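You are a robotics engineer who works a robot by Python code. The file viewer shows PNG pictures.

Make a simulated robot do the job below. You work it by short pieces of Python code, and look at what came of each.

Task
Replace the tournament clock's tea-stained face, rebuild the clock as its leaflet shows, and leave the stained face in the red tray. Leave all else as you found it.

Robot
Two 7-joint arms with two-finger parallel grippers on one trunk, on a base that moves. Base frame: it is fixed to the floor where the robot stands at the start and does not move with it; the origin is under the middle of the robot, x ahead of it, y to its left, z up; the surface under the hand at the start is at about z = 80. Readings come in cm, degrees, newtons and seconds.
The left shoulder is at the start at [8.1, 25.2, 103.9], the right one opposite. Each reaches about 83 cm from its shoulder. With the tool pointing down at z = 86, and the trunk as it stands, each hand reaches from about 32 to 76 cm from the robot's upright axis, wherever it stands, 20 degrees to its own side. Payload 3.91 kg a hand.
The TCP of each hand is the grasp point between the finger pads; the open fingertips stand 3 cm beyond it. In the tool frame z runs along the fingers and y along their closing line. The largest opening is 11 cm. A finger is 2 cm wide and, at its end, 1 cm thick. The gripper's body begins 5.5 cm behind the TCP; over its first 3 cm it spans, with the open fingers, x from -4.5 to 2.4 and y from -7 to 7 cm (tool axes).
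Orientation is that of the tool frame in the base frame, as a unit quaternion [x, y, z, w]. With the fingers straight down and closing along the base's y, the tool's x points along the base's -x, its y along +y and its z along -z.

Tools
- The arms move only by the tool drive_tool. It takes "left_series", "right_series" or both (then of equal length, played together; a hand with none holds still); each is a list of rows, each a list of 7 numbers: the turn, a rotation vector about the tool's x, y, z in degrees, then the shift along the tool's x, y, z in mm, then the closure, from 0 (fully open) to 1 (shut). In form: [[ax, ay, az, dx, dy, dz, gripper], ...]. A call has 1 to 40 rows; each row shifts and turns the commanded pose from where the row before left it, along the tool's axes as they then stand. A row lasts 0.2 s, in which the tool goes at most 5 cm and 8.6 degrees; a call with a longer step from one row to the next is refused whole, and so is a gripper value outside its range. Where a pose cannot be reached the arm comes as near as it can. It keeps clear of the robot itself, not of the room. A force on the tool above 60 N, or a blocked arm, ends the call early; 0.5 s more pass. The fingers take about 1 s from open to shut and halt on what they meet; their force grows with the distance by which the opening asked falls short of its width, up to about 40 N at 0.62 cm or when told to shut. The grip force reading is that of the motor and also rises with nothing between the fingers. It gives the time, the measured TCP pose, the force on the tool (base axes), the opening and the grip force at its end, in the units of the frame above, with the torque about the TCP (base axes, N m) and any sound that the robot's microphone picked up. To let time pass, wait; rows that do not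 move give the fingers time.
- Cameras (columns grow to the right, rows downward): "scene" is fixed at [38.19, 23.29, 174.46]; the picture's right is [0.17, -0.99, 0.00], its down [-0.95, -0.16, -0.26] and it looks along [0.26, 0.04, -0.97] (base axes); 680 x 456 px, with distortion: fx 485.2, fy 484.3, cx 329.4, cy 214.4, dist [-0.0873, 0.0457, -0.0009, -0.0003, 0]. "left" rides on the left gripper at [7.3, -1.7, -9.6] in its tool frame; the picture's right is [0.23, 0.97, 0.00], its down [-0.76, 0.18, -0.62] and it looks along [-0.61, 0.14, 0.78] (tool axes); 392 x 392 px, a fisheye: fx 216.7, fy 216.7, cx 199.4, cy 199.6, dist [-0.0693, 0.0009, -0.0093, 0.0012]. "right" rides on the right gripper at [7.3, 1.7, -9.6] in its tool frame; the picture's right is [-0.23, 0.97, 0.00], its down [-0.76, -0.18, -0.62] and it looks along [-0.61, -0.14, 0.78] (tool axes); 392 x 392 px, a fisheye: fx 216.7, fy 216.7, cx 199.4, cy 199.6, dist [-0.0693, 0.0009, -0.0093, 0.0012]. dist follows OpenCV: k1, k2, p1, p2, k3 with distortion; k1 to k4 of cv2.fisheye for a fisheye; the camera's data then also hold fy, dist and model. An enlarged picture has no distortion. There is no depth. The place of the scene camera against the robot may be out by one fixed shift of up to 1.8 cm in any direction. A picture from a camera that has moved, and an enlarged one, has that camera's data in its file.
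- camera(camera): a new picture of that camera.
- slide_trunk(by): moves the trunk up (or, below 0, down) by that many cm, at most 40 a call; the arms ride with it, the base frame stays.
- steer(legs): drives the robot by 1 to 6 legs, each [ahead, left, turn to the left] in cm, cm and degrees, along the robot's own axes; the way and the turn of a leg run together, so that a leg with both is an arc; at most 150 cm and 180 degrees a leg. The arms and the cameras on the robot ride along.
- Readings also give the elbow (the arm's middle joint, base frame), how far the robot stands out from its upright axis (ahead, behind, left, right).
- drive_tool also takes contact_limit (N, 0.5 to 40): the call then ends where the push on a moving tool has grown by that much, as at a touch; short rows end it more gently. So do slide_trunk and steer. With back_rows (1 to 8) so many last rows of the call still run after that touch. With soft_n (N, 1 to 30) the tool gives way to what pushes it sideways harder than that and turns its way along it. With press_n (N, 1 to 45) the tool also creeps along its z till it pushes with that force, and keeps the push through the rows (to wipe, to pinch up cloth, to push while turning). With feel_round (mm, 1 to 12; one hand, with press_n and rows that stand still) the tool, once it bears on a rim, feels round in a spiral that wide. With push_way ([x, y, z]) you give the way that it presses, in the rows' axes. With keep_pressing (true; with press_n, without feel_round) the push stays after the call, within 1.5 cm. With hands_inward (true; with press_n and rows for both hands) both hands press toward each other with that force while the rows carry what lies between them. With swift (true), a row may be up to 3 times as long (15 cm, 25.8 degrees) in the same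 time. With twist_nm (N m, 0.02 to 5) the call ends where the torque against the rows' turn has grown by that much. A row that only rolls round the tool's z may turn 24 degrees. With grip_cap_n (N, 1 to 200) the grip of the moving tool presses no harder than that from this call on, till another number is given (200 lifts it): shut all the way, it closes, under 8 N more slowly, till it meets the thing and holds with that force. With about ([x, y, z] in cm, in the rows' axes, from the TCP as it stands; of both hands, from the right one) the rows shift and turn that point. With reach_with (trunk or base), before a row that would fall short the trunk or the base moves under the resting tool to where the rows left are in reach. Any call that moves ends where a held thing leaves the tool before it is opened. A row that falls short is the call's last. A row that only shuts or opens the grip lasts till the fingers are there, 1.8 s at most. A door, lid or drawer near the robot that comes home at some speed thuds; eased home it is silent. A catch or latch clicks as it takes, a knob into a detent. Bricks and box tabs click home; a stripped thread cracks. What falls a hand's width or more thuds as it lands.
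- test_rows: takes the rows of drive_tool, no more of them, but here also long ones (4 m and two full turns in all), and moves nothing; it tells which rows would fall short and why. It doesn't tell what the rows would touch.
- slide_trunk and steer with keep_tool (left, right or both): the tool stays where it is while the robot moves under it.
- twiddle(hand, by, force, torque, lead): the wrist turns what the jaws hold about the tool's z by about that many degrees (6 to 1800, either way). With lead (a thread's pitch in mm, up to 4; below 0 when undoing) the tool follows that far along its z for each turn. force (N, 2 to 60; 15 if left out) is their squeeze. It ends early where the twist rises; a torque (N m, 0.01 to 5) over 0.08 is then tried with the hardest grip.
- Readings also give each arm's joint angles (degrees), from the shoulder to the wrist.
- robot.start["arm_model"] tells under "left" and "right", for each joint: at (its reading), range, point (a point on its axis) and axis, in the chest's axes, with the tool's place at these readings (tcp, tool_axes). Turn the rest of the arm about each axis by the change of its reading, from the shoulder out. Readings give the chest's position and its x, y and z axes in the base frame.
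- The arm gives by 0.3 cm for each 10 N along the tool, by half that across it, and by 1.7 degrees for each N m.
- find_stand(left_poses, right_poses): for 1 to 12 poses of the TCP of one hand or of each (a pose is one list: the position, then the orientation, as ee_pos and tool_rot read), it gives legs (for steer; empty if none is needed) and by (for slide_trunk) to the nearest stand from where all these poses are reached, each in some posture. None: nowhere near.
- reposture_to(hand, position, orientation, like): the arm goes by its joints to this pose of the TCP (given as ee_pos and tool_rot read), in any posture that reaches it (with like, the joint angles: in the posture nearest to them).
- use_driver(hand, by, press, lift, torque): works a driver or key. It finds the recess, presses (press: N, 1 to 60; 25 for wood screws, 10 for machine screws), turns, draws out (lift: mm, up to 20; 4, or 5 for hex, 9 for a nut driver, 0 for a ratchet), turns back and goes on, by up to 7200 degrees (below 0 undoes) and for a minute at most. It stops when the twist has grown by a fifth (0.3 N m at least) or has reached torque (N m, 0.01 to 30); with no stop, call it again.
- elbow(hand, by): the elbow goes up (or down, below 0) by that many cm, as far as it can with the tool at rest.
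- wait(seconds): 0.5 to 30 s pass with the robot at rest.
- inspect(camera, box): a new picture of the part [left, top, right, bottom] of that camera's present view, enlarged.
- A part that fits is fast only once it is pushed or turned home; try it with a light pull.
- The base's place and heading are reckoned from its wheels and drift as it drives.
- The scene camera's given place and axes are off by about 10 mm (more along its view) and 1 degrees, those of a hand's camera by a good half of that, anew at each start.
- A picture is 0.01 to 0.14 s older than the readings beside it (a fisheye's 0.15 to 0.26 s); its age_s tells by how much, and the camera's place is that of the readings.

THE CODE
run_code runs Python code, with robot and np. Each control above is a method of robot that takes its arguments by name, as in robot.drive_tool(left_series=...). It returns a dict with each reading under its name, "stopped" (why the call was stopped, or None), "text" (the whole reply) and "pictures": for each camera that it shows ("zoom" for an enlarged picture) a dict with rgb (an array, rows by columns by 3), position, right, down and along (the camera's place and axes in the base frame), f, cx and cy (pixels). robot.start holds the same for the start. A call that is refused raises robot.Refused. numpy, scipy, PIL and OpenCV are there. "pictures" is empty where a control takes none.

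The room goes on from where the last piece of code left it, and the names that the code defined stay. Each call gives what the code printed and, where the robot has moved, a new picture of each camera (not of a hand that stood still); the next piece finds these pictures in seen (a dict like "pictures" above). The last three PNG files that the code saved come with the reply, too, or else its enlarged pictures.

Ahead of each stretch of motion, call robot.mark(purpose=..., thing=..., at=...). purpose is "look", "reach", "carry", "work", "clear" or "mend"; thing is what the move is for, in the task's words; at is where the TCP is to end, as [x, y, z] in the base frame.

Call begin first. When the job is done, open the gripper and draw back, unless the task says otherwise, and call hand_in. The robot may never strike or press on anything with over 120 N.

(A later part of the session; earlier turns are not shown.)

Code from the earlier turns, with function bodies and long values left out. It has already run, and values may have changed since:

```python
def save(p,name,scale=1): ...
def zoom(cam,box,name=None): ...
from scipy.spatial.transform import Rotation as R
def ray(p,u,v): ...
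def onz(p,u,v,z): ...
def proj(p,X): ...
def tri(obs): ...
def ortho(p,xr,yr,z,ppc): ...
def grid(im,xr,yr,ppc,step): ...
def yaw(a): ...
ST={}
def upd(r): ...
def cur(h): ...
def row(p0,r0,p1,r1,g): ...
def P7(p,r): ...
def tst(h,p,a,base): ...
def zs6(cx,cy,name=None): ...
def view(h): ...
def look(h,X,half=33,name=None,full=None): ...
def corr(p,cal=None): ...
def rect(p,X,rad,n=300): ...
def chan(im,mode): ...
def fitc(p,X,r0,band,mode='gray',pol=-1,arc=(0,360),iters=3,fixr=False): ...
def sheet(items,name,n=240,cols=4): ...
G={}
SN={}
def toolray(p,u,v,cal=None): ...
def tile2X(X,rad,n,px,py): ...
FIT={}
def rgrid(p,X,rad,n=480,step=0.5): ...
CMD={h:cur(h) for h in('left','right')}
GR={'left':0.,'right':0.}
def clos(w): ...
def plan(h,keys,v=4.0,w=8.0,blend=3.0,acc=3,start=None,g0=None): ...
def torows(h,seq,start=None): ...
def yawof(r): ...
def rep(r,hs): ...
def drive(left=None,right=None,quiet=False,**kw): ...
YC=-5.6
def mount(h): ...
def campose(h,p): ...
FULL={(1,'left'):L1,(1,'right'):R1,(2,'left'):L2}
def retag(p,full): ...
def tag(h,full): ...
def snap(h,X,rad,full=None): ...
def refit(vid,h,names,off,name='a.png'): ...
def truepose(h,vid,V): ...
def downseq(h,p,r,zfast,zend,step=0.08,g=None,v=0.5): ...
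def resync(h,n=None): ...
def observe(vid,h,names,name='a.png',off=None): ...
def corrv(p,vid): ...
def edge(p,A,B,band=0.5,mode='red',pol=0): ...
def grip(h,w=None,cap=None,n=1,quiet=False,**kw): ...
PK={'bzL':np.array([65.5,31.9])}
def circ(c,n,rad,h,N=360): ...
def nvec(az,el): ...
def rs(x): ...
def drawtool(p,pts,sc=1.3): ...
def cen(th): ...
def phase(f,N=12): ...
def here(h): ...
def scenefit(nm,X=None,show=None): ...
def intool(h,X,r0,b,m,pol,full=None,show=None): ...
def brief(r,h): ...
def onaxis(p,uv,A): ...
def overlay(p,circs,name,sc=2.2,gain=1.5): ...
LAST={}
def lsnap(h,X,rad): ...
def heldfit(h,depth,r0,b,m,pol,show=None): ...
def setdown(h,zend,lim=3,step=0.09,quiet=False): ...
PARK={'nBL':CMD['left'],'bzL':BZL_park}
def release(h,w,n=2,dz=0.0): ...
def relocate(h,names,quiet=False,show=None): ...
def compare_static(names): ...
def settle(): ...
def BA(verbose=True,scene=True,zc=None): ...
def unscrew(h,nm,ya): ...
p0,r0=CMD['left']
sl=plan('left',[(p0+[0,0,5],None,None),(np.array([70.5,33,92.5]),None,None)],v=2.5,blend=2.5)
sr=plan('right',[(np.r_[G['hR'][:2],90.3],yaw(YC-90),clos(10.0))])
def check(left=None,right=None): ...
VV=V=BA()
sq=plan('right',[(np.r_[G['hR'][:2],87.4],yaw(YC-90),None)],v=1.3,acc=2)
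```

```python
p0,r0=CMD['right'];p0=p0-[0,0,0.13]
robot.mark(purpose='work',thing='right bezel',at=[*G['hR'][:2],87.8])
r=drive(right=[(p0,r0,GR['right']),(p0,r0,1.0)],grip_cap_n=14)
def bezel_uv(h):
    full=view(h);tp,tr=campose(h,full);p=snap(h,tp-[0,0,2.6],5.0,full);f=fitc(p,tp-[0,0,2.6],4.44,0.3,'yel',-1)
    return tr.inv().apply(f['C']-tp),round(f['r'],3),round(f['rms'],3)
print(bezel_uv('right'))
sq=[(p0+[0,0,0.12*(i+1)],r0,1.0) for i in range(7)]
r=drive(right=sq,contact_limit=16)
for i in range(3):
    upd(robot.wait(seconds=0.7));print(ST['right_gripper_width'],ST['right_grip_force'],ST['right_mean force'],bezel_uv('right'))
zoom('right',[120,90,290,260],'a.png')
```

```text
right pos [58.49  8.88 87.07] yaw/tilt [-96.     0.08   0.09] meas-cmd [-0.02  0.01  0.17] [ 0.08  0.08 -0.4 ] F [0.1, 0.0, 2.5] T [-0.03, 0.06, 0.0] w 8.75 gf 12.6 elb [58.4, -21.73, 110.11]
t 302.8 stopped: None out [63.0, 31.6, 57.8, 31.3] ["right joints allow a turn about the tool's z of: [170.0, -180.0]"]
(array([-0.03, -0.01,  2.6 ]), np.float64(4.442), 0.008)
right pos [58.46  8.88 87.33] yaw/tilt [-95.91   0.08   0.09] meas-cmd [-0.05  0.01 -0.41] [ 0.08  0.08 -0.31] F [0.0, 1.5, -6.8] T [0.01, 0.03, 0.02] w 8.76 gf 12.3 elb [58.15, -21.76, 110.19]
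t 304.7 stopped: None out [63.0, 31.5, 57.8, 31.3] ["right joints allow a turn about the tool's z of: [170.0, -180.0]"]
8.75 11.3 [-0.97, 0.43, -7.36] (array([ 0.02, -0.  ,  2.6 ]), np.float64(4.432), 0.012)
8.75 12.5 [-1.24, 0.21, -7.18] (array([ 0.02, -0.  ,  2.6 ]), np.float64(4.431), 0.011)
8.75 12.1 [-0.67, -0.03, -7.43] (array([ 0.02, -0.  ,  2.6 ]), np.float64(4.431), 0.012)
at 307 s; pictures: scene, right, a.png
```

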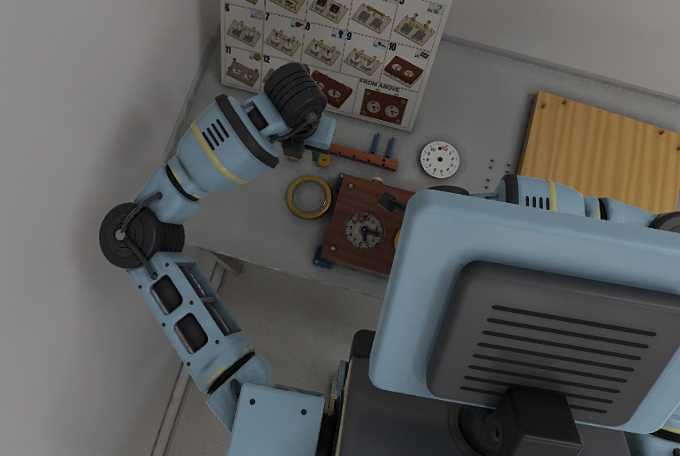

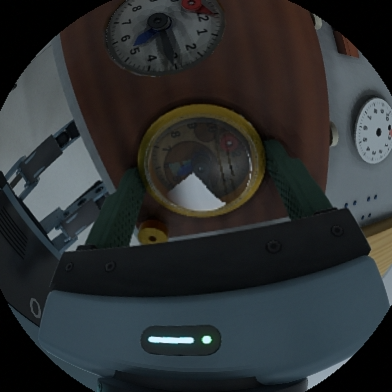

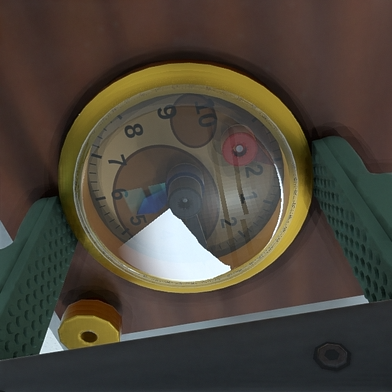

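```python
BZR_grasp=(p0.copy(),r0)
def tilted(ya,az,t):
    a=np.radians(az);return R.from_rotvec(np.array([-np.sin(a),np.cos(a),0])*t,degrees=True)*yaw(ya)
Rh=tilted(222,45,27)
tip=np.array([65.7,17.6,83.95+0.55]);Ph=tip-Rh.apply([0,0,3])
here('left')
sl=plan('left',[(Ph+[0.5,1.0,4.0],Rh,1.0),(Ph+[0,0,0.5],Rh,1.0)],v=3,blend=2)
sr=[(p0+[0,0,0.84-0.15*(i+1)],r0,1.0) for i in range(5)]
print(Ph,len(sl));ok=check(left=sl,right=sr)
```

```text
[66.66 18.56 87.17] 11
test: every row is in reach
at 307 s; pictures: scene
```

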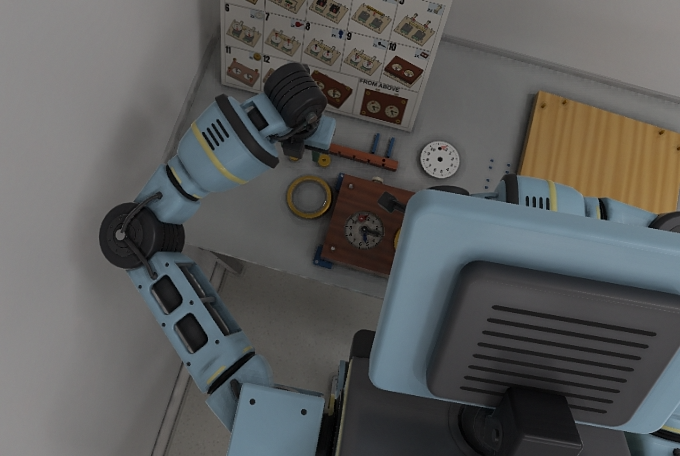

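```python
robot.mark(purpose='reach',thing='clock case (hold it down)',at=Ph.tolist())
r=drive(left=sl,right=sr)
if not r['stopped']:
    robot.mark(purpose='work',thing='clock case (hold it down)',at=Ph.tolist())
    way=Rh.inv().apply([0,0,-1.]).tolist()
    r=upd(robot.drive_tool(left_series=[[0,0,0,0,0,0,1.0]]*6,press_n=16,push_way=way,keep_pressing=True));brief(r,'left');brief(r,'right')
```

```text
left pos [66.76 18.6  87.7 ] yaw/tilt [-134.75   18.61  -20.01] meas-cmd [0.1  0.04 0.03] [-0.21 -0.12 -0.  ] F [0.1, -0.3, -0.1] T [0.01, -0.02, 0.0] w 0.0 gf 11.9 elb [51.99, 47.33, 101.11]
right pos [58.55  8.88 87.23] yaw/tilt [-95.91  -0.09   0.08] meas-cmd [0.04 0.01 0.24] [ 0.08 -0.08 -0.31] F [-0.9, -0.5, 3.8] T [-0.04, -0.02, -0.02] w 8.75 gf 11.9 elb [58.03, -21.73, 109.91]
t 309.3 stopped: None out [61.4, 31.6, 52.8, 31.3] ["left joints allow a turn about the tool's z of: [270.0, -80.0]", "right joints allow a turn about the tool's z of: [170.0, -180.0]"]
left [66.85 18.62 87.09] [-134.94   18.57  -20.2 ] F [-2.2, 2.0, 16.1] T [0.01, 0.13, -0.01] w 0.0 gf 11.9 elb [52.22, 47.18, 100.86] t 310.7 None
["left joints allow a turn about the tool's z of: [270.0, -80.0]"]
right [58.55  8.88 87.23] [-95.91  -0.09   0.08] F [2.2, -0.1, 3.3] T [0.03, 0.07, 0.0] w 8.75 gf 12.1 elb [58.03, -21.73, 109.91] t 310.7 None
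["left joints allow a turn about the tool's z of: [270.0, -80.0]"]
at 311 s; pictures: scene, right, left
```

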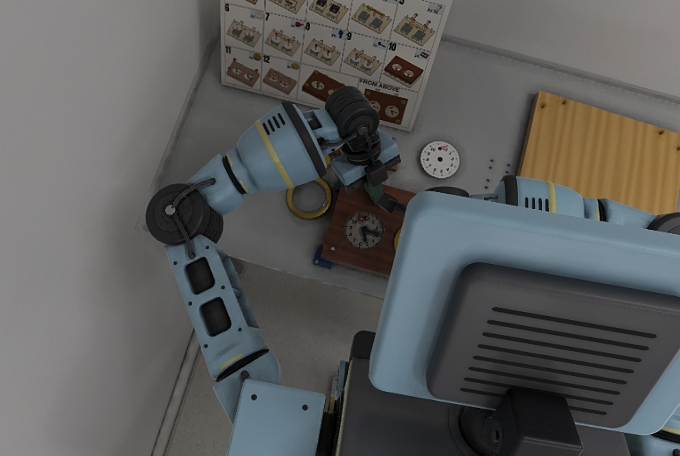

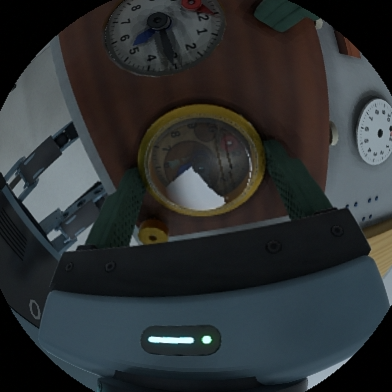

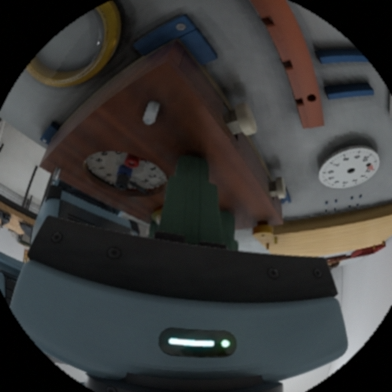

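```python
print(bezel_uv('right'))
P=relocate('right',['fR','hL','nFR'])
a=zoom('right',[118,160,158,200]);b=zoom('right',[248,125,288,165]);save(np.clip(np.hstack([a['rgb'],b['rgb']])*1.6,0,255).astype(np.uint8),'a.png',1.3)
```

```text
(array([0.05, 0.01, 2.6 ]), np.float64(4.391), 0.006)
reloc right [58.49  8.83 87.05] [-96.11  -0.09   0.22] corr [ 0.01 -0.03 -0.3  -0.1   0.13  0.03] res 0.4 [('fR', 0.6), ('hL', 0.6), ('nFR', 1.26)]
at 311 s; pictures: a.png
```

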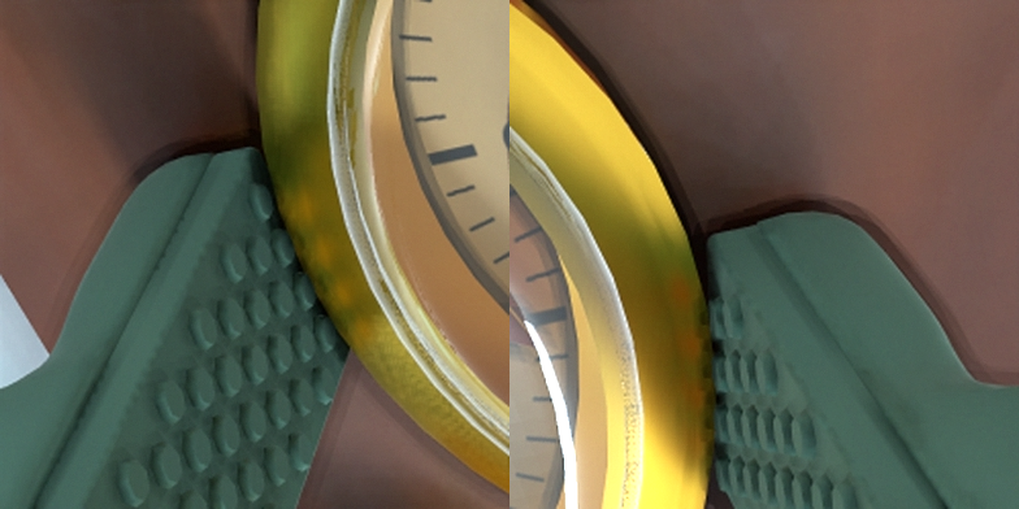

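```python
p1,r1=CMD['right'];p1=np.r_[p1[:2],86.88]
robot.mark(purpose='work',thing='right bezel',at=[*G['hR'][:2],88.0])
r=drive(right=[(CMD['right'][0],r1,clos(9.4)),(p1,r1,clos(9.4)),(p1,r1,clos(9.4)),(p1,r1,1.0)],grip_cap_n=18)
print(bezel_uv('right'))
sq=[(p1+[0,0,0.22*(i+1)],r1,1.0) for i in range(6)]
r=drive(right=sq,contact_limit=20);brief(r,'left')
for i in range(2):
    upd(robot.wait(seconds=0.5));print(ST['right_gripper_width'],ST['right_grip_force'],ST['right_mean force'],bezel_uv('right'))
a=zoom('right',[118,160,158,200]);b=zoom('right',[248,125,288,165]);save(np.clip(np.hstack([a['rgb'],b['rgb']])*1.6,0,255).astype(np.uint8),'a.png',1.3)
```

```text
right pos [58.42  8.9  86.96] yaw/tilt [-96.    -0.09   0.24] meas-cmd [-0.09  0.03  0.08] [ 0.24 -0.09 -0.4 ] F [-0.9, 0.8, 1.4] T [0.0, 0.05, 0.02] w 8.75 gf 15.6 elb [58.24, -21.83, 110.15]
t 312.4 stopped: None out [61.4, 31.7, 52.8, 31.3] ["right joints allow a turn about the tool's z of: [170.0, -180.0]", 'heard: pop']
(array([-0.02, -0.01,  2.6 ]), np.float64(4.44), 0.007)
right pos [58.48  8.88 88.22] yaw/tilt [-96.    -0.09   0.24] meas-cmd [-0.03  0.01  0.02] [ 0.24 -0.09 -0.4 ] F [0.6, 0.1, -0.6] T [0.0, 0.0, -0.01] w 8.73 gf 15.6 elb [58.14, -21.96, 110.51]
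t 314.4 stopped: None out [61.4, 31.6, 52.8, 31.3] ["right joints allow a turn about the tool's z of: [170.0, -180.0]"]
left [66.85 18.61 87.09] [-134.83   18.5   -20.32] F [-2.2, 1.6, 16.0] T [0.0, 0.13, -0.02] w 0.0 gf 12.0 elb [52.22, 47.18, 100.86] t 314.4 None
["right joints allow a turn about the tool's z of: [170.0, -180.0]"]
8.73 16.2 [0.12, 0.16, -0.36] (array([-0.01, -0.02,  2.6 ]), np.float64(4.437), 0.007)
8.73 15.6 [-0.16, 0.45, -0.39] (array([-0.01, -0.01,  2.6 ]), np.float64(4.437), 0.007)
at 315 s; pictures: scene, right, a.png
```

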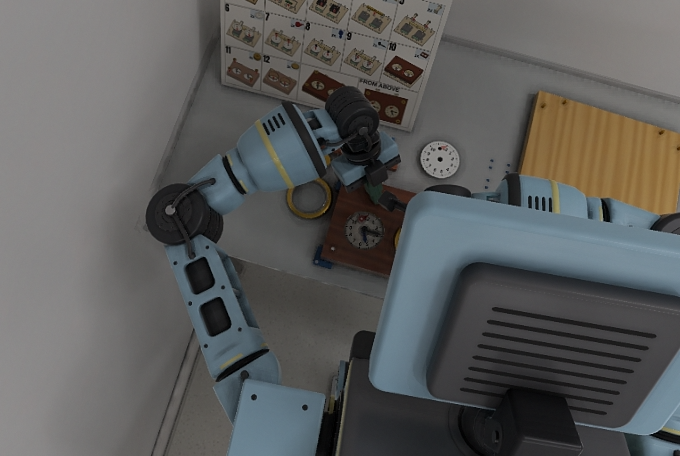

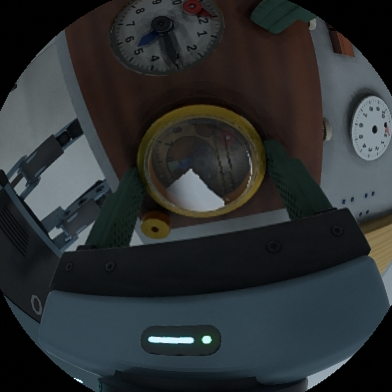

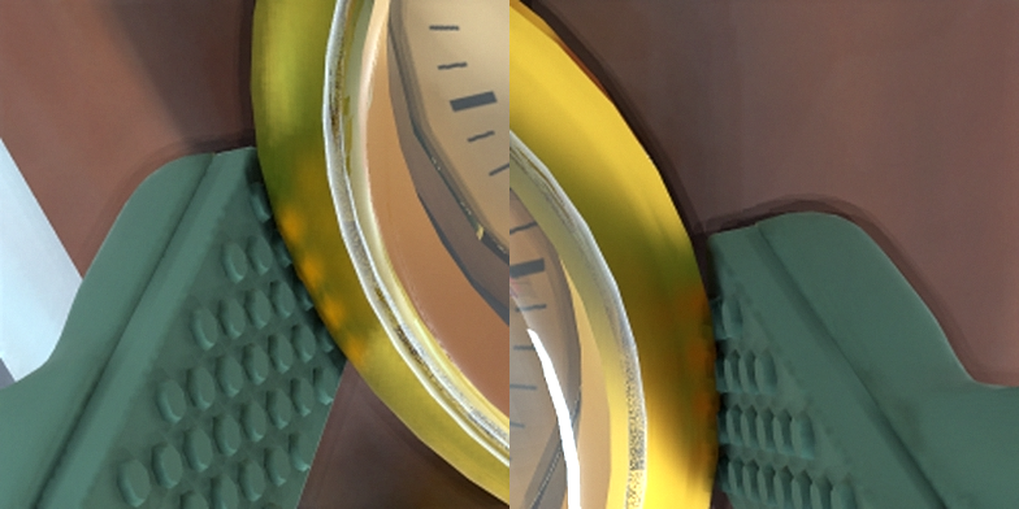

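```python
xr=(42,84);yr=(-40,12)
save(grid(ortho(corrv(tag('right',FULL[10,'right']),10),xr,yr,80.0,18),xr,yr,18,2),'a.png')
PK['bzR']=np.array([52.6,-8.0])
p0,r0=CMD['right']
sr=plan('right',[(np.r_[p0[:2],90.0],None,None),(np.r_[PK['bzR'],89.6],yaw(-25),None),(np.r_[PK['bzR'],84.3],yaw(-20.4),None)],v=2.2,w=6,blend=[0.8,1.5])
here('left');GR['left']=1.0;pl_,rl_=CMD['left']
sl=plan('left',[(pl_+[0.7,0.9,3.5],None,None),(np.array([68,29,93]),yaw(180+YC),clos(5))],v=2.5,blend=2)
check(left=sl,right=sr)
```

```text
test: every row is in reach
at 315 s; pictures: scene, a.png
```

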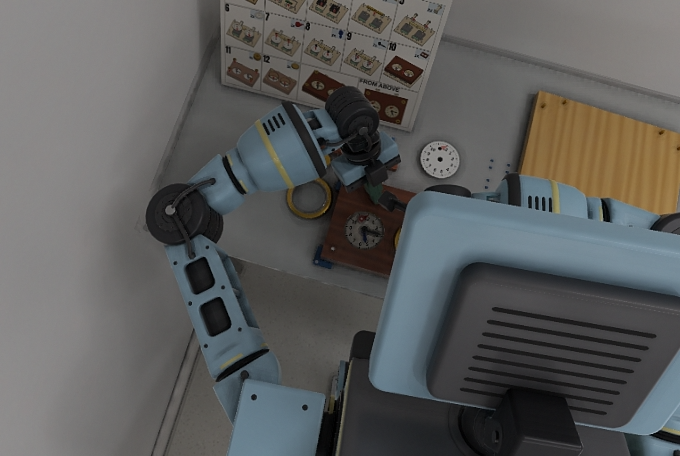

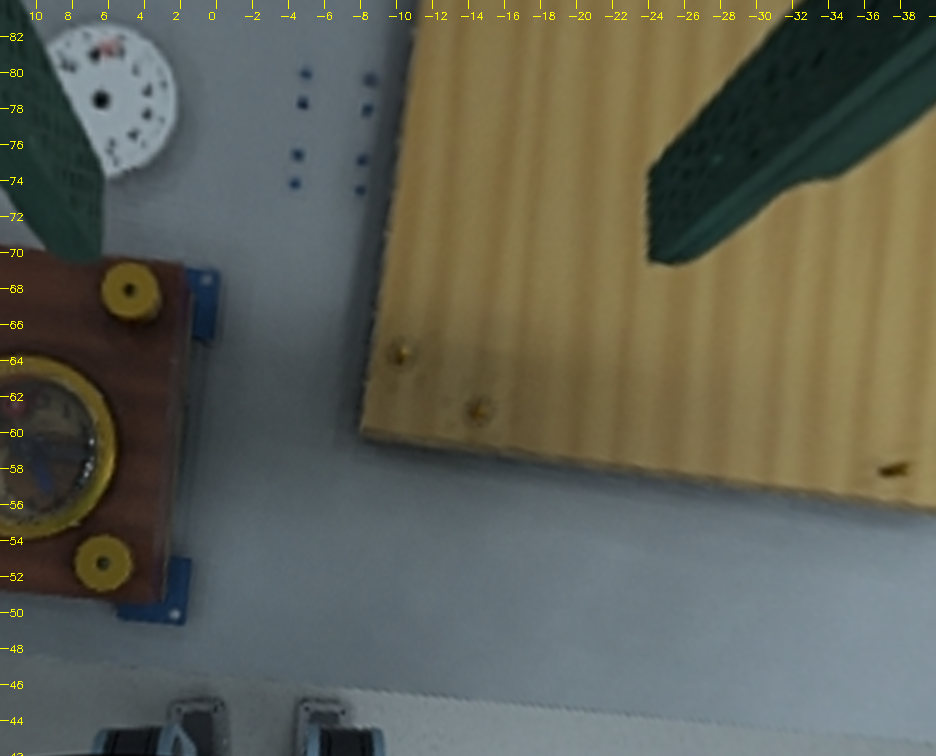

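```python
robot.mark(purpose='carry',thing='right bezel',at=[*PK['bzR'],83.5])
r=drive(left=sl,right=sr)
if not r['stopped']: r=setdown('right',82.9)
print(bezel_uv('right'))
zoom('right',[120,90,290,260],'a.png')
```

```text
left pos [67.93 29.11 92.34] yaw/tilt [174.61   0.33   0.36] meas-cmd [-0.07  0.11 -0.66] [0.36 0.33 0.21] F [0.3, -0.9, -0.2] T [0.03, 0.0, 0.01] w 5.02 gf 0.1 elb [48.12, 51.8, 104.6]
right pos [52.62 -8.01 84.15] yaw/tilt [-20.62   0.07   0.25] meas-cmd [ 0.02 -0.01 -0.15] [ 0.25  0.07 -0.22] F [-0.1, 0.1, -0.9] T [0.0, -0.01, 0.02] w 8.73 gf 15.6 elb [55.12, -38.73, 106.47]
t 319.9 stopped: None out [60.6, 31.6, 57.0, 47.0] ["left joints allow a turn about the tool's z of: [220.0, -120.0]", "right joints allow a turn about the tool's z of: [230.0, -110.0]"]
right pos [52.55 -7.98 83.55] yaw/tilt [-20.62   0.07   0.25] meas-cmd [-0.05  0.02  0.65] [ 0.25  0.07 -0.22] F [-1.2, -0.5, 0.0] T [-0.03, 0.0, 0.0] w 8.73 gf 14.9 elb [54.92, -38.39, 106.25]
t 322.5 stopped: stopped in row 11 (right hand): the force on the tool changed by as much as was asked; the commanded pose now lies on the row's line, as far along as the tool got out [60.6, 31.6, 57.0, 46.9] ["right joints allow a turn about the tool's z of: [230.0, -110.0]", "stopped in row 11 (right hand): the force on the tool changed by as much as was asked; the commanded pose now lies on the row's line, as far along as the tool got"]
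touch at [52.62 -8.   83.49]
(array([-0.02, -0.02,  2.6 ]), np.float64(4.432), 0.006)
at 323 s; pictures: scene, right, left, a.png
```

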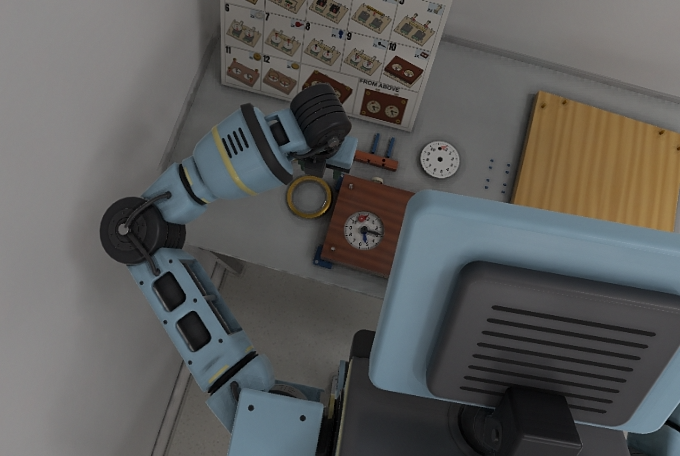

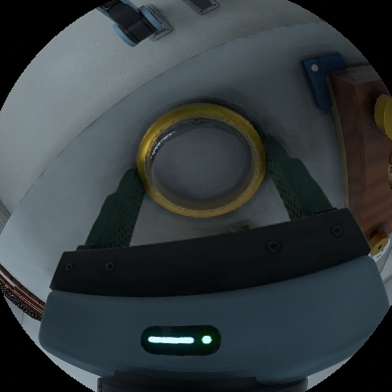

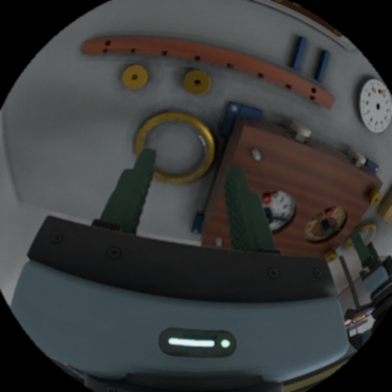

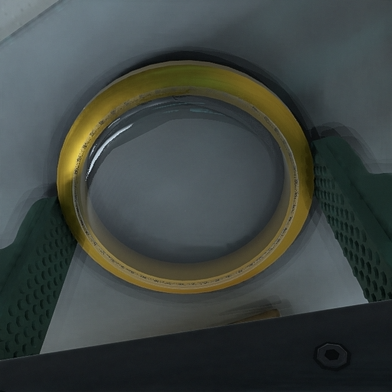

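```python
PARK['bzR']=CMD['right']
robot.mark(purpose='clear',thing='right bezel',at=[*PK['bzR'],89])
release('right',10.0)
p0,r0=CMD['right']
sq=plan('right',[(p0+[0,0,6.8],yaw(-32),None),(np.r_[G['nFR'][:2],90.0],yaw(-110.4),clos(4.2))],blend=2.5)
robot.mark(purpose='reach',thing='front right nut',at=[*G['nFR'][:2],87.4])
if check(right=sq):
    r=drive(right=sq,grip_cap_n=25);settle()
    CMD['right']=relocate('right',['nFR','fR','hR','sFR'],show='c.png')
    SN[12,'right','dialR']=lsnap('right',[58.5,8.87,83],4.3);save(SN[12,'right','dialR'],'a.png',2)
```

```text
test: every row is in reach
right pos [52.85  4.58 89.95] yaw/tilt [-110.62   -0.07   -0.09] meas-cmd [ 0.01 -0.08 -0.05] [-0.09 -0.07 -0.22] F [-0.1, -1.1, -0.6] T [-0.01, -0.01, 0.01] w 4.22 gf 0.1 elb [57.64, -25.6, 112.98]
t 326.8 stopped: None out [60.6, 31.6, 57.0, 33.8] ["right joints allow a turn about the tool's z of: [150.0, -210.0]"]
bad fit sFR 0.017061597375859633
reloc right [52.8   4.57 89.91] [-110.68   -0.04   -0.13] corr [-0.    0.02 -0.18 -0.2  -0.02  0.05] res 1.9 [('nFR', 1.27), ('fR', 0.6), ('hR', 0.57)]
at 327 s; pictures: scene, right, c.png, a.png
```

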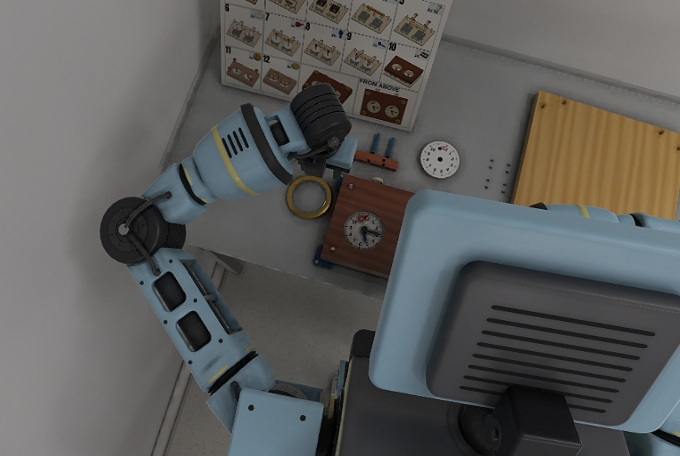

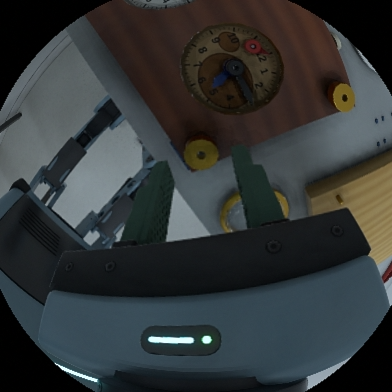

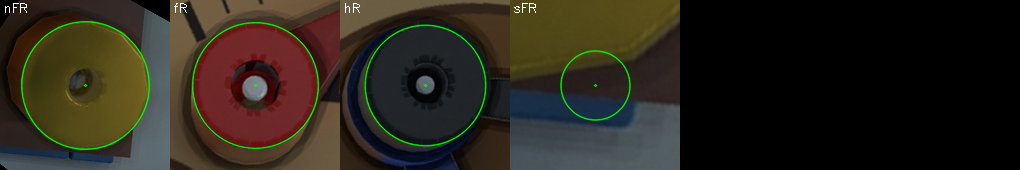

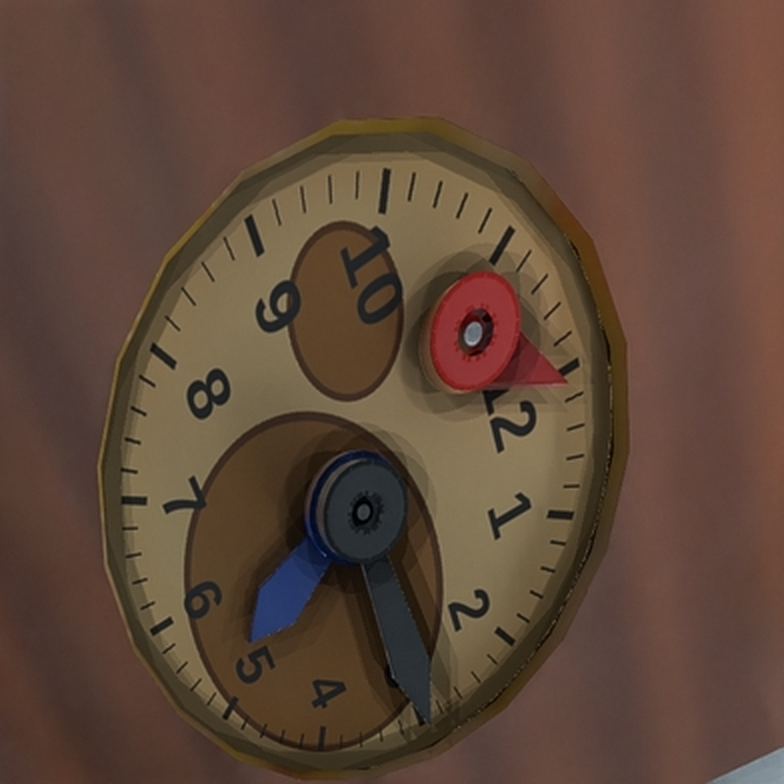

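```python
r=unscrew('right','nFR',-110.4)
```

```text
right pos [53.02  4.68 87.49] yaw/tilt [-110.52   -0.06    0.32] meas-cmd [0.18 0.02 0.09] [ 0.32 -0.06 -0.12] F [-0.2, 0.3, -0.3] T [-0.02, -0.02, -0.02] w 4.22 gf 0.1 elb [57.97, -25.12, 111.84]
t 328.6 stopped: None out [60.6, 31.6, 57.0, 33.9] ["right joints allow a turn about the tool's z of: [150.0, -200.0]"]
right [52.85  4.67 87.86] [69.96  0.53 -0.65] F [-1.0, 0.3, -0.7] T [-0.03, -0.01, -0.01] w 3.82 gf 0.1 elb [58.77, -25.2, 101.77] t 398.6 None
['fingers rolled: -1080.0', 'strokes: 7']
right [52.82  4.56 87.95] [-29.07   0.42  -0.72] F [-0.2, 0.1, -0.6] T [0.04, -0.03, 0.01] w 3.68 gf 0.0 elb [58.77, -24.82, 102.32] t 469.4 None
['fingers rolled: -681.0', 'strokes: 8']
right [52.99  4.76 88.33] [71.45  0.32 -0.93] F [0.4, 0.7, -0.7] T [-0.05, -0.03, 0.01] w 2.54 gf 17.6 elb [58.6, -24.95, 103.27] t 487.0 it has come off its thread and is still held
['fingers rolled: -280.0', 'strokes: 3', 'stopped: it has come off its thread and is still held']
at 487 s; pictures: scene, right
```

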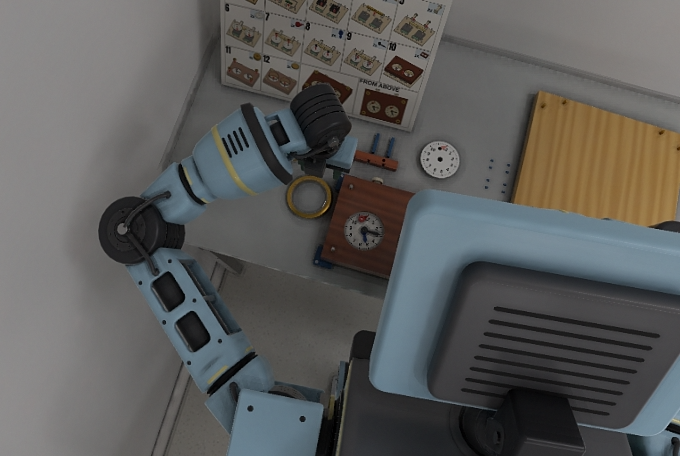

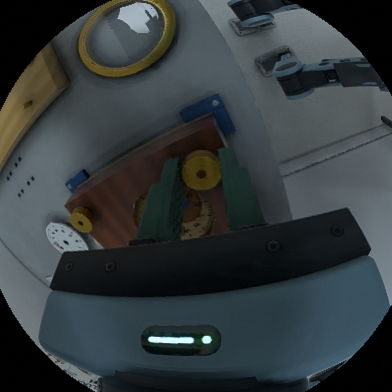

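```python
settle();here('right');GR['right']=1.0
zoom('right',[150,120,250,220],'b.png')
PK['nFR']=np.array([62.3,-3.5]);p0,r0=CMD['right']
sq=plan('right',[(p0+[0,0,2.3],yaw(66),None),(np.r_[PK['nFR'],90.0],yaw(0),None),(np.r_[PK['nFR'],84.2],yaw(YC),None)],v=3.5,blend=[1.0,2])
if check(right=sq):
    robot.mark(purpose='carry',thing='front right nut',at=[*PK['nFR'],83.5])
    r=drive(right=sq)
    if not r['stopped']: r=setdown('right',82.9)
zoom('right',[150,120,250,220],'a.png')
```

```text
test: every row is in reach
right pos [62.19 -3.59 84.34] yaw/tilt [-5.62 -0.1  -0.23] meas-cmd [-0.11 -0.09  0.14] [-0.23 -0.1  -0.02] F [0.6, 0.4, 0.7] T [0.02, 0.03, 0.04] w 2.49 gf 23.1 elb [57.08, -33.87, 101.14]
t 490.8 stopped: None out [60.6, 31.6, 57.0, 41.9] ["right joints allow a turn about the tool's z of: [260.0, -80.0]"]
right pos [62.1  -3.61 83.56] yaw/tilt [-5.5  -0.1  -0.23] meas-cmd [-0.2  -0.11  0.66] [-0.23 -0.1   0.1 ] F [-0.5, -0.6, 0.4] T [-0.05, 0.0, 0.02] w 2.49 gf 23.1 elb [57.16, -33.99, 100.65]
t 493.7 stopped: stopped in row 12 (right hand): the force on the tool changed by as much as was asked; the commanded pose now lies on the row's line, as far along as the tool got out [60.6, 31.6, 57.0, 41.8] ["right joints allow a turn about the tool's z of: [260.0, -80.0]", "stopped in row 12 (right hand): the force on the tool changed by as much as was asked; the commanded pose now lies on the row's line, as far along as the tool got"]
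touch at [62.17 -3.67 83.5 ]
at 494 s; pictures: scene, right, b.png, a.png
```

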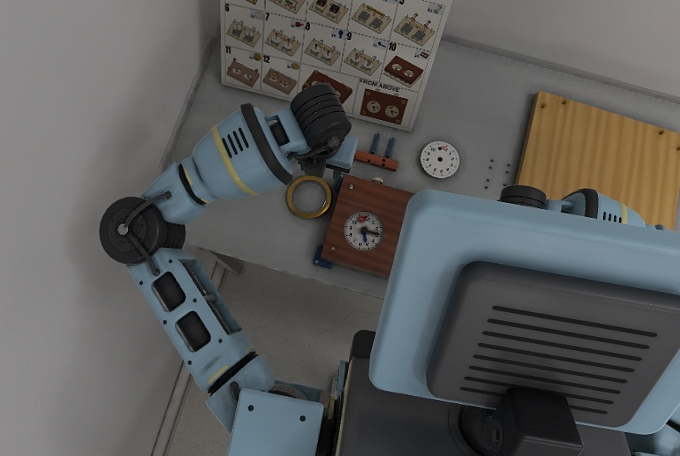

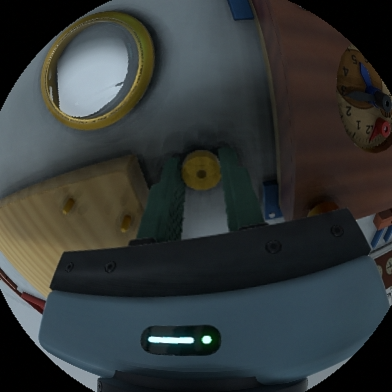

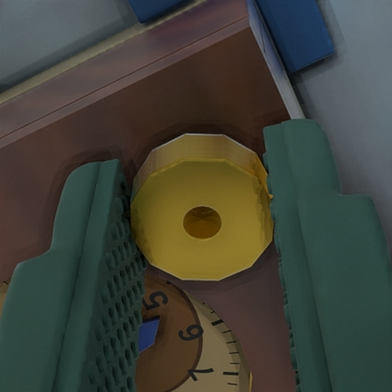

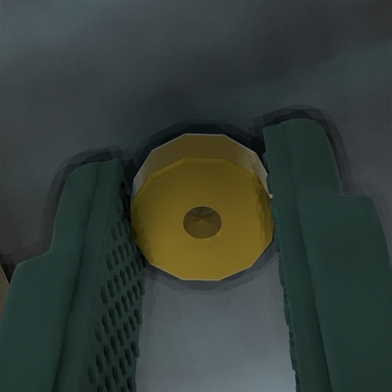

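```python
PARK['nFR']=CMD['right']
robot.mark(purpose='clear',thing='front right nut',at=[*PK['nFR'],89])
release('right',4.0)
p0,r0=CMD['right']
sq=plan('right',[(p0+[0,0,6.8],yaw(-18),None),(np.r_[G['nBR'][:2],90.0],yaw(-110.4),clos(4.2))],blend=2.0)
robot.mark(purpose='reach',thing='back right nut',at=[*G['nBR'][:2],87.4])
if check(right=sq):
    r=drive(right=sq);settle()
    CMD['right']=relocate('right',['nBR','fR','hR'],show='c.png')
    SN[13,'right','dialR']=lsnap('right',[58.5,8.87,83],4.3);save(SN[13,'right','dialR'],'a.png',2)
    SN[13,'right','new']=lsnap('right',[77.8,6.2,81.3],4.3);save(SN[13,'right','new'],'b.png',2)
```

```text
test: every row is in reach
right pos [65.49  3.41 89.98] yaw/tilt [-110.62   -0.07   -0.09] meas-cmd [-0.14 -0.02 -0.02] [-0.09 -0.07 -0.22] F [0.3, -0.1, 0.1] T [-0.02, -0.01, 0.02] w 4.09 gf 0.1 elb [58.75, -26.48, 105.06]
t 498.2 stopped: None out [60.6, 31.5, 57.0, 34.2] ["right joints allow a turn about the tool's z of: [160.0, -180.0]"]
reloc right [65.56  3.4  89.95] [-110.17    0.11   -0.17] corr [-0.01  0.    0.22  0.06  0.07 -0.02] res 0.8 [('nBR', 1.28), ('fR', 0.61), ('hR', 0.61)]
at 499 s; pictures: scene, right, c.png, a.png, b.png
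```

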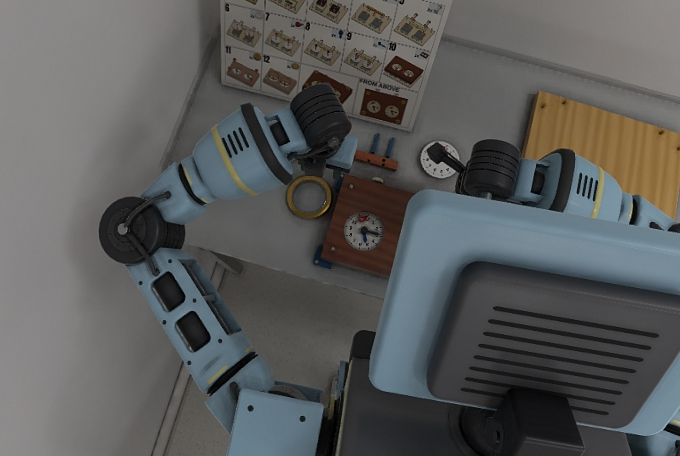

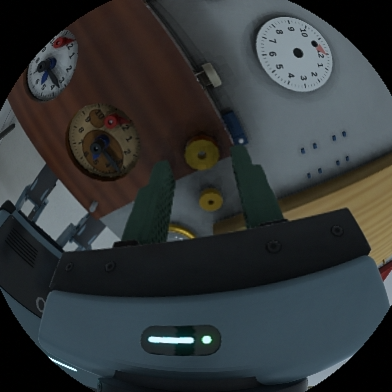

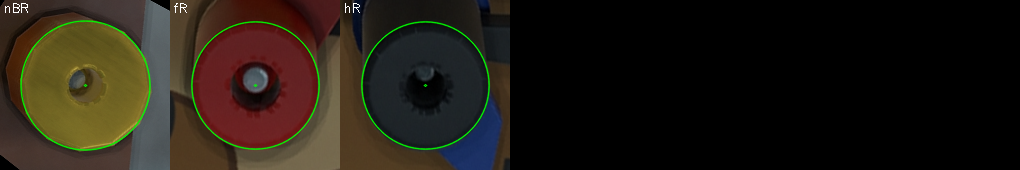

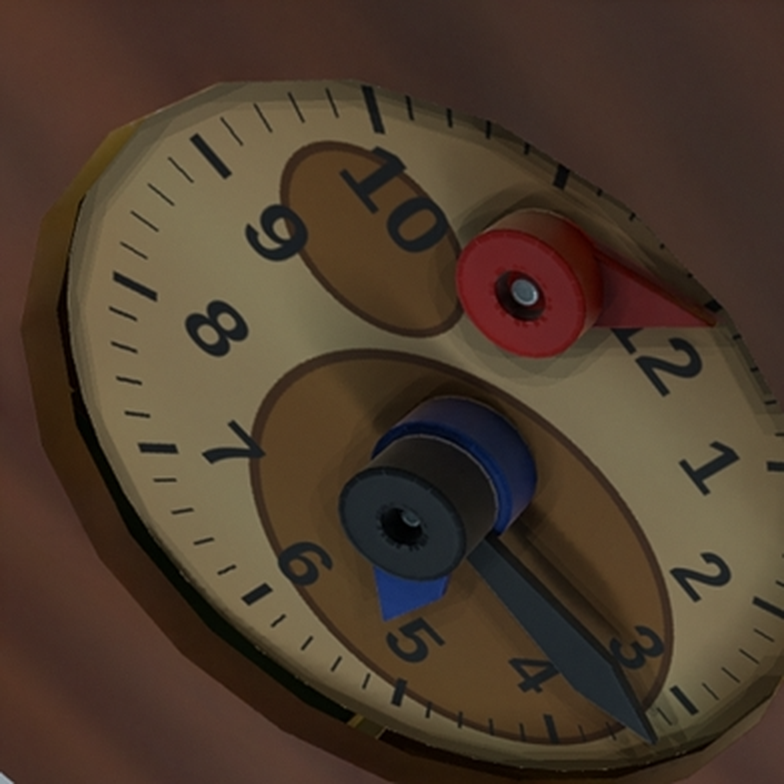

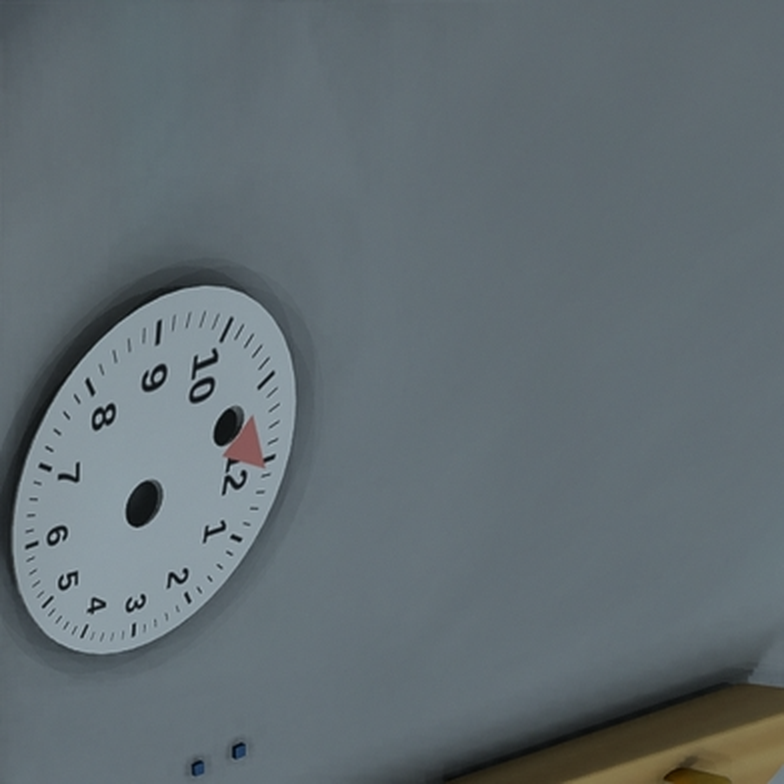

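```python
SN[13,'right','new2']=dict(zoom('right',[252,10,338,96]),h='right');retag(SN[13,'right','new2'],LAST['right']['full']);L13=dict(LAST['right'])
r=unscrew('right','nBR',-110.4)
```

```text
right pos [65.69  3.3  87.53] yaw/tilt [-110.87   -0.09    0.07] meas-cmd [ 0.06 -0.13  0.13] [ 0.07 -0.09 -0.47] F [0.3, -0.7, -1.2] T [0.02, 0.0, -0.01] w 4.09 gf 0.0 elb [58.75, -26.49, 103.44]
t 499.9 stopped: None out [60.6, 31.5, 57.0, 34.4] ["right joints allow a turn about the tool's z of: [160.0, -180.0]"]
right [65.57  3.31 87.92] [48.92  0.49  0.53] F [0.0, 0.3, 0.5] T [0.0, 0.02, 0.0] w 3.83 gf 0.1 elb [58.58, -26.28, 102.25] t 570.8 None
['fingers rolled: -1060.0', 'strokes: 7']
right [65.67  3.36 88.67] [49.29  0.57 -0.13] F [-0.6, 0.3, 0.1] T [0.0, 0.0, 0.0] w 2.37 gf 18.9 elb [59.01, -26.31, 102.33] t 610.7 it has come off its thread and is still held
['fingers rolled: -540.0', 'strokes: 4', 'stopped: it has come off its thread and is still held']
at 611 s; pictures: scene, right, 495_zoom.png
```

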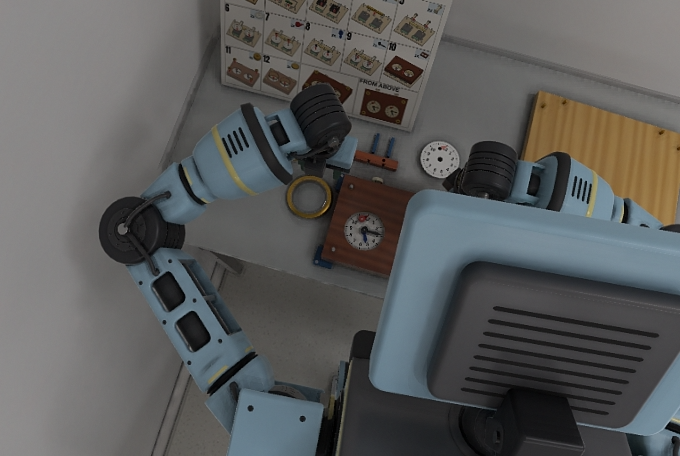

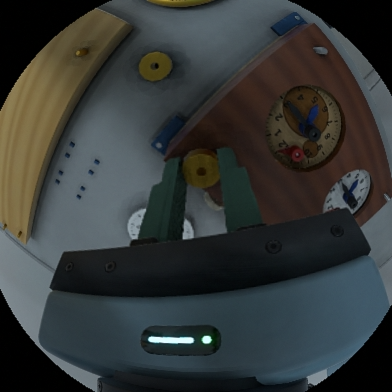

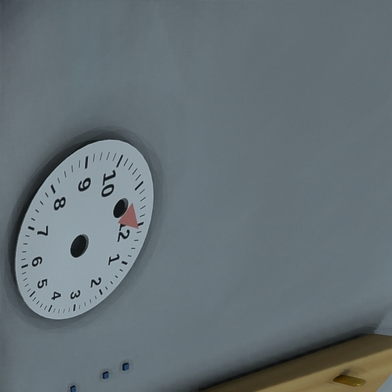

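```python
settle();CMD['right']=relocate('right',['fR','hR','sFR'],show='c.png');GR['right']=1.0
SN[14,'right','dialR']=lsnap('right',[58.5,8.87,83],4.3);save(SN[14,'right','dialR'],'b.png',2)
PK['nBR']=np.array([68.4,-4.6]);p0,r0=CMD['right']
sq=plan('right',[(p0+[0,0,2.1],yaw(45),None),(np.r_[PK['nBR'],90.0],yaw(0),None),(np.r_[PK['nBR'],84.2],yaw(YC),None)],v=3.0,blend=[1.0,2])
if check(right=sq):
    robot.mark(purpose='carry',thing='back right nut',at=[*PK['nBR'],83.5])
    r=drive(right=sq)
    if not r['stopped']: r=setdown('right',82.9)
save(zoom('right',[150,120,250,220]),'a.png')
```

```text
reloc right [65.71  3.43 88.59] [49.6   0.54 -0.21] corr [-0.   -0.06  0.22 -0.02  0.03 -0.08] res 0.7 [('fR', 0.61), ('hR', 0.61), ('sFR', 0.25)]
test: every row is in reach
right pos [68.27 -4.7  84.25] yaw/tilt [-5.5  -0.01  0.11] meas-cmd [-0.13 -0.1   0.05] [ 0.11 -0.01  0.1 ] F [0.3, 0.0, 0.3] T [0.0, 0.01, 0.01] w 2.36 gf 23.8 elb [57.02, -33.48, 101.35]
t 613.9 stopped: None out [60.6, 31.5, 57.0, 41.6] ["right joints allow a turn about the tool's z of: [270.0, -70.0]"]
right pos [68.27 -4.75 83.68] yaw/tilt [-5.5  0.  -0. ] meas-cmd [-0.13 -0.15  0.78] [0.  0.  0.1] F [-0.5, -0.5, -0.3] T [-0.07, -0.01, 0.0] w 2.36 gf 23.8 elb [56.87, -33.44, 101.17]
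t 616.3 stopped: stopped in row 10 (right hand): the force on the tool changed by as much as was asked; the commanded pose now lies on the row's line, as far along as the tool got out [60.6, 31.5, 57.0, 41.6] ["right joints allow a turn about the tool's z of: [270.0, -70.0]", "stopped in row 10 (right hand): the force on the tool changed by as much as was asked; the commanded pose now lies on the row's line, as far along as the tool got"]
touch at [68.33 -4.71 83.67]
at 616 s; pictures: scene, right, c.png, b.png, a.png
```

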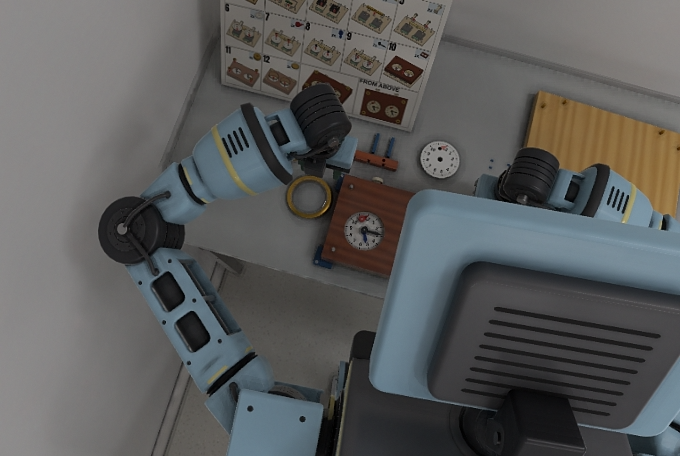

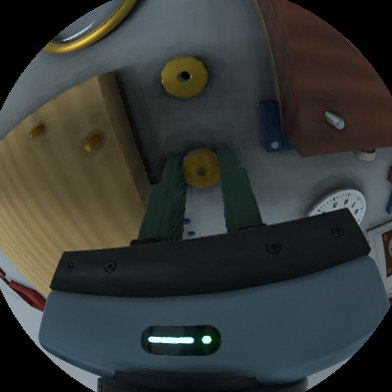

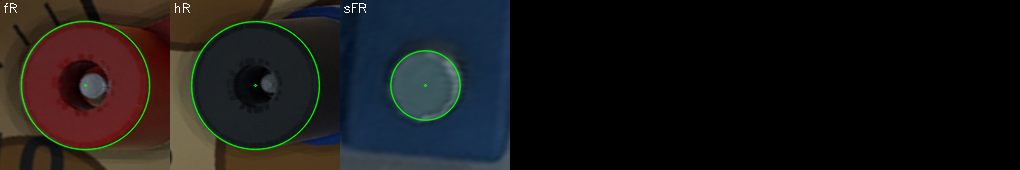

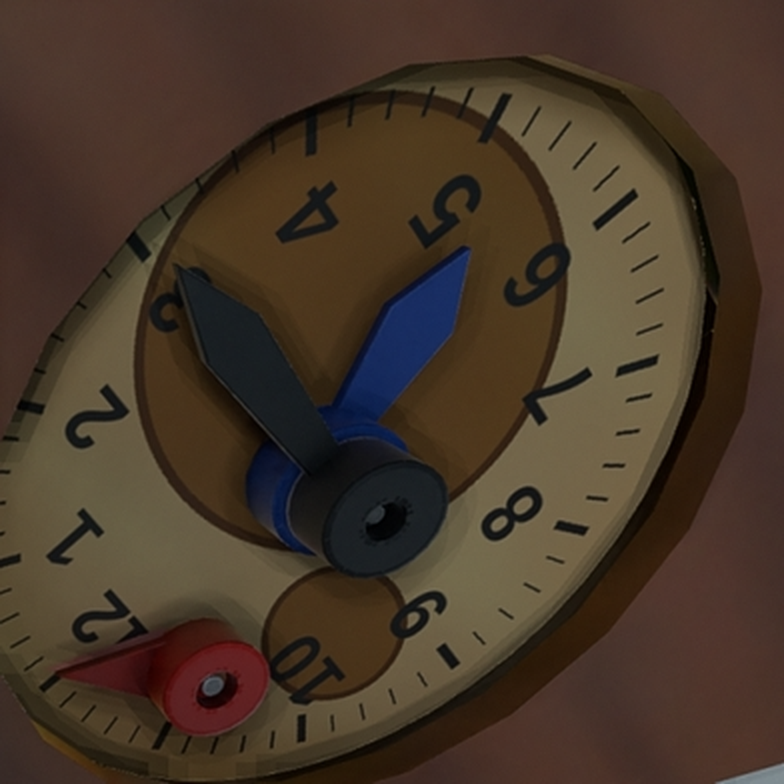

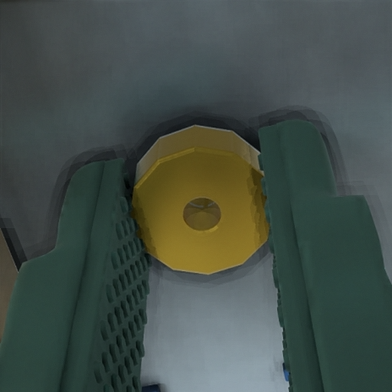

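```python
D={12:dict(mt=(430,725),ht=(249,643),ft=(568,383),t10=(384,212),t9=(260,254),t7=(147,501),t5=(236,699)),
   13:dict(mt=(654,745),ht=(385,621),ft=(717,324),t10=(377,131),t9=(223,175),t7=(177,449),t5=(402,680)),
   14:dict(mt=(176,263),ht=(469,247),ft=(53,673),t10=(302,715),t9=(443,646),t7=(617,370),t5=(485,140))}
T={}
for nm in D[12]:
    T[nm],e=tri([(SN[v,'right','dialR'],(D[v][nm][0]+.5)/2-.5,(D[v][nm][1]+.5)/2-.5) for v in D])
    c=G['fR'] if nm=='ft' else G['hR'];d=T[nm]-c
    print(nm,T[nm],e,'r',np.hypot(*d[:2]).round(2),'az',np.degrees(np.arctan2(d[1],d[0])).round(1))
h=G['hR'];f=G['fR']
cs=[([*h[:2],84.7],.6,(0,255,0)),([*h[:2],83.8],.6,(0,255,255)),([*h[:2],83.75],.72,(255,0,0)),([*h[:2],82.9],.72,(255,0,255)),([*f[:2],83.77],.6,(0,255,0)),([*f[:2],82.9],.6,(0,255,255)),([*h[:2],83.95],3.9,(255,255,0)),([*h[:2],83.45],3.9,(255,255,255))]
overlay(SN[14,'right','dialR'],cs,'a.png',sc=2.5);overlay(SN[13,'right','dialR'],cs,'b.png',sc=2.5)
```

```text
mt [58.17  5.49 83.95] [0.02, 0.02, 0.02] r 3.4 az -95.7
ht [56.21  8.15 83.12] [0.01, 0.01, 0.0] r 2.41 az -162.5
ft [61.85  8.39 83.08] [0.01, 0.03, 0.02] r 1.71 az -49.9
t10 [60.38 11.48 82.96] [0.03, 0.03, 0.02] r 3.21 az 54.3
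t9 [58.79 12.07 82.96] [0.02, 0.02, 0.02] r 3.21 az 85.0
t7 [55.88 10.7  82.9 ] [0.02, 0.01, 0.02] r 3.2 az 145.2
t5 [55.56  7.51 82.91] [0.0, 0.01, 0.01] r 3.25 az -155.2
at 616 s; pictures: a.png, b.png
```

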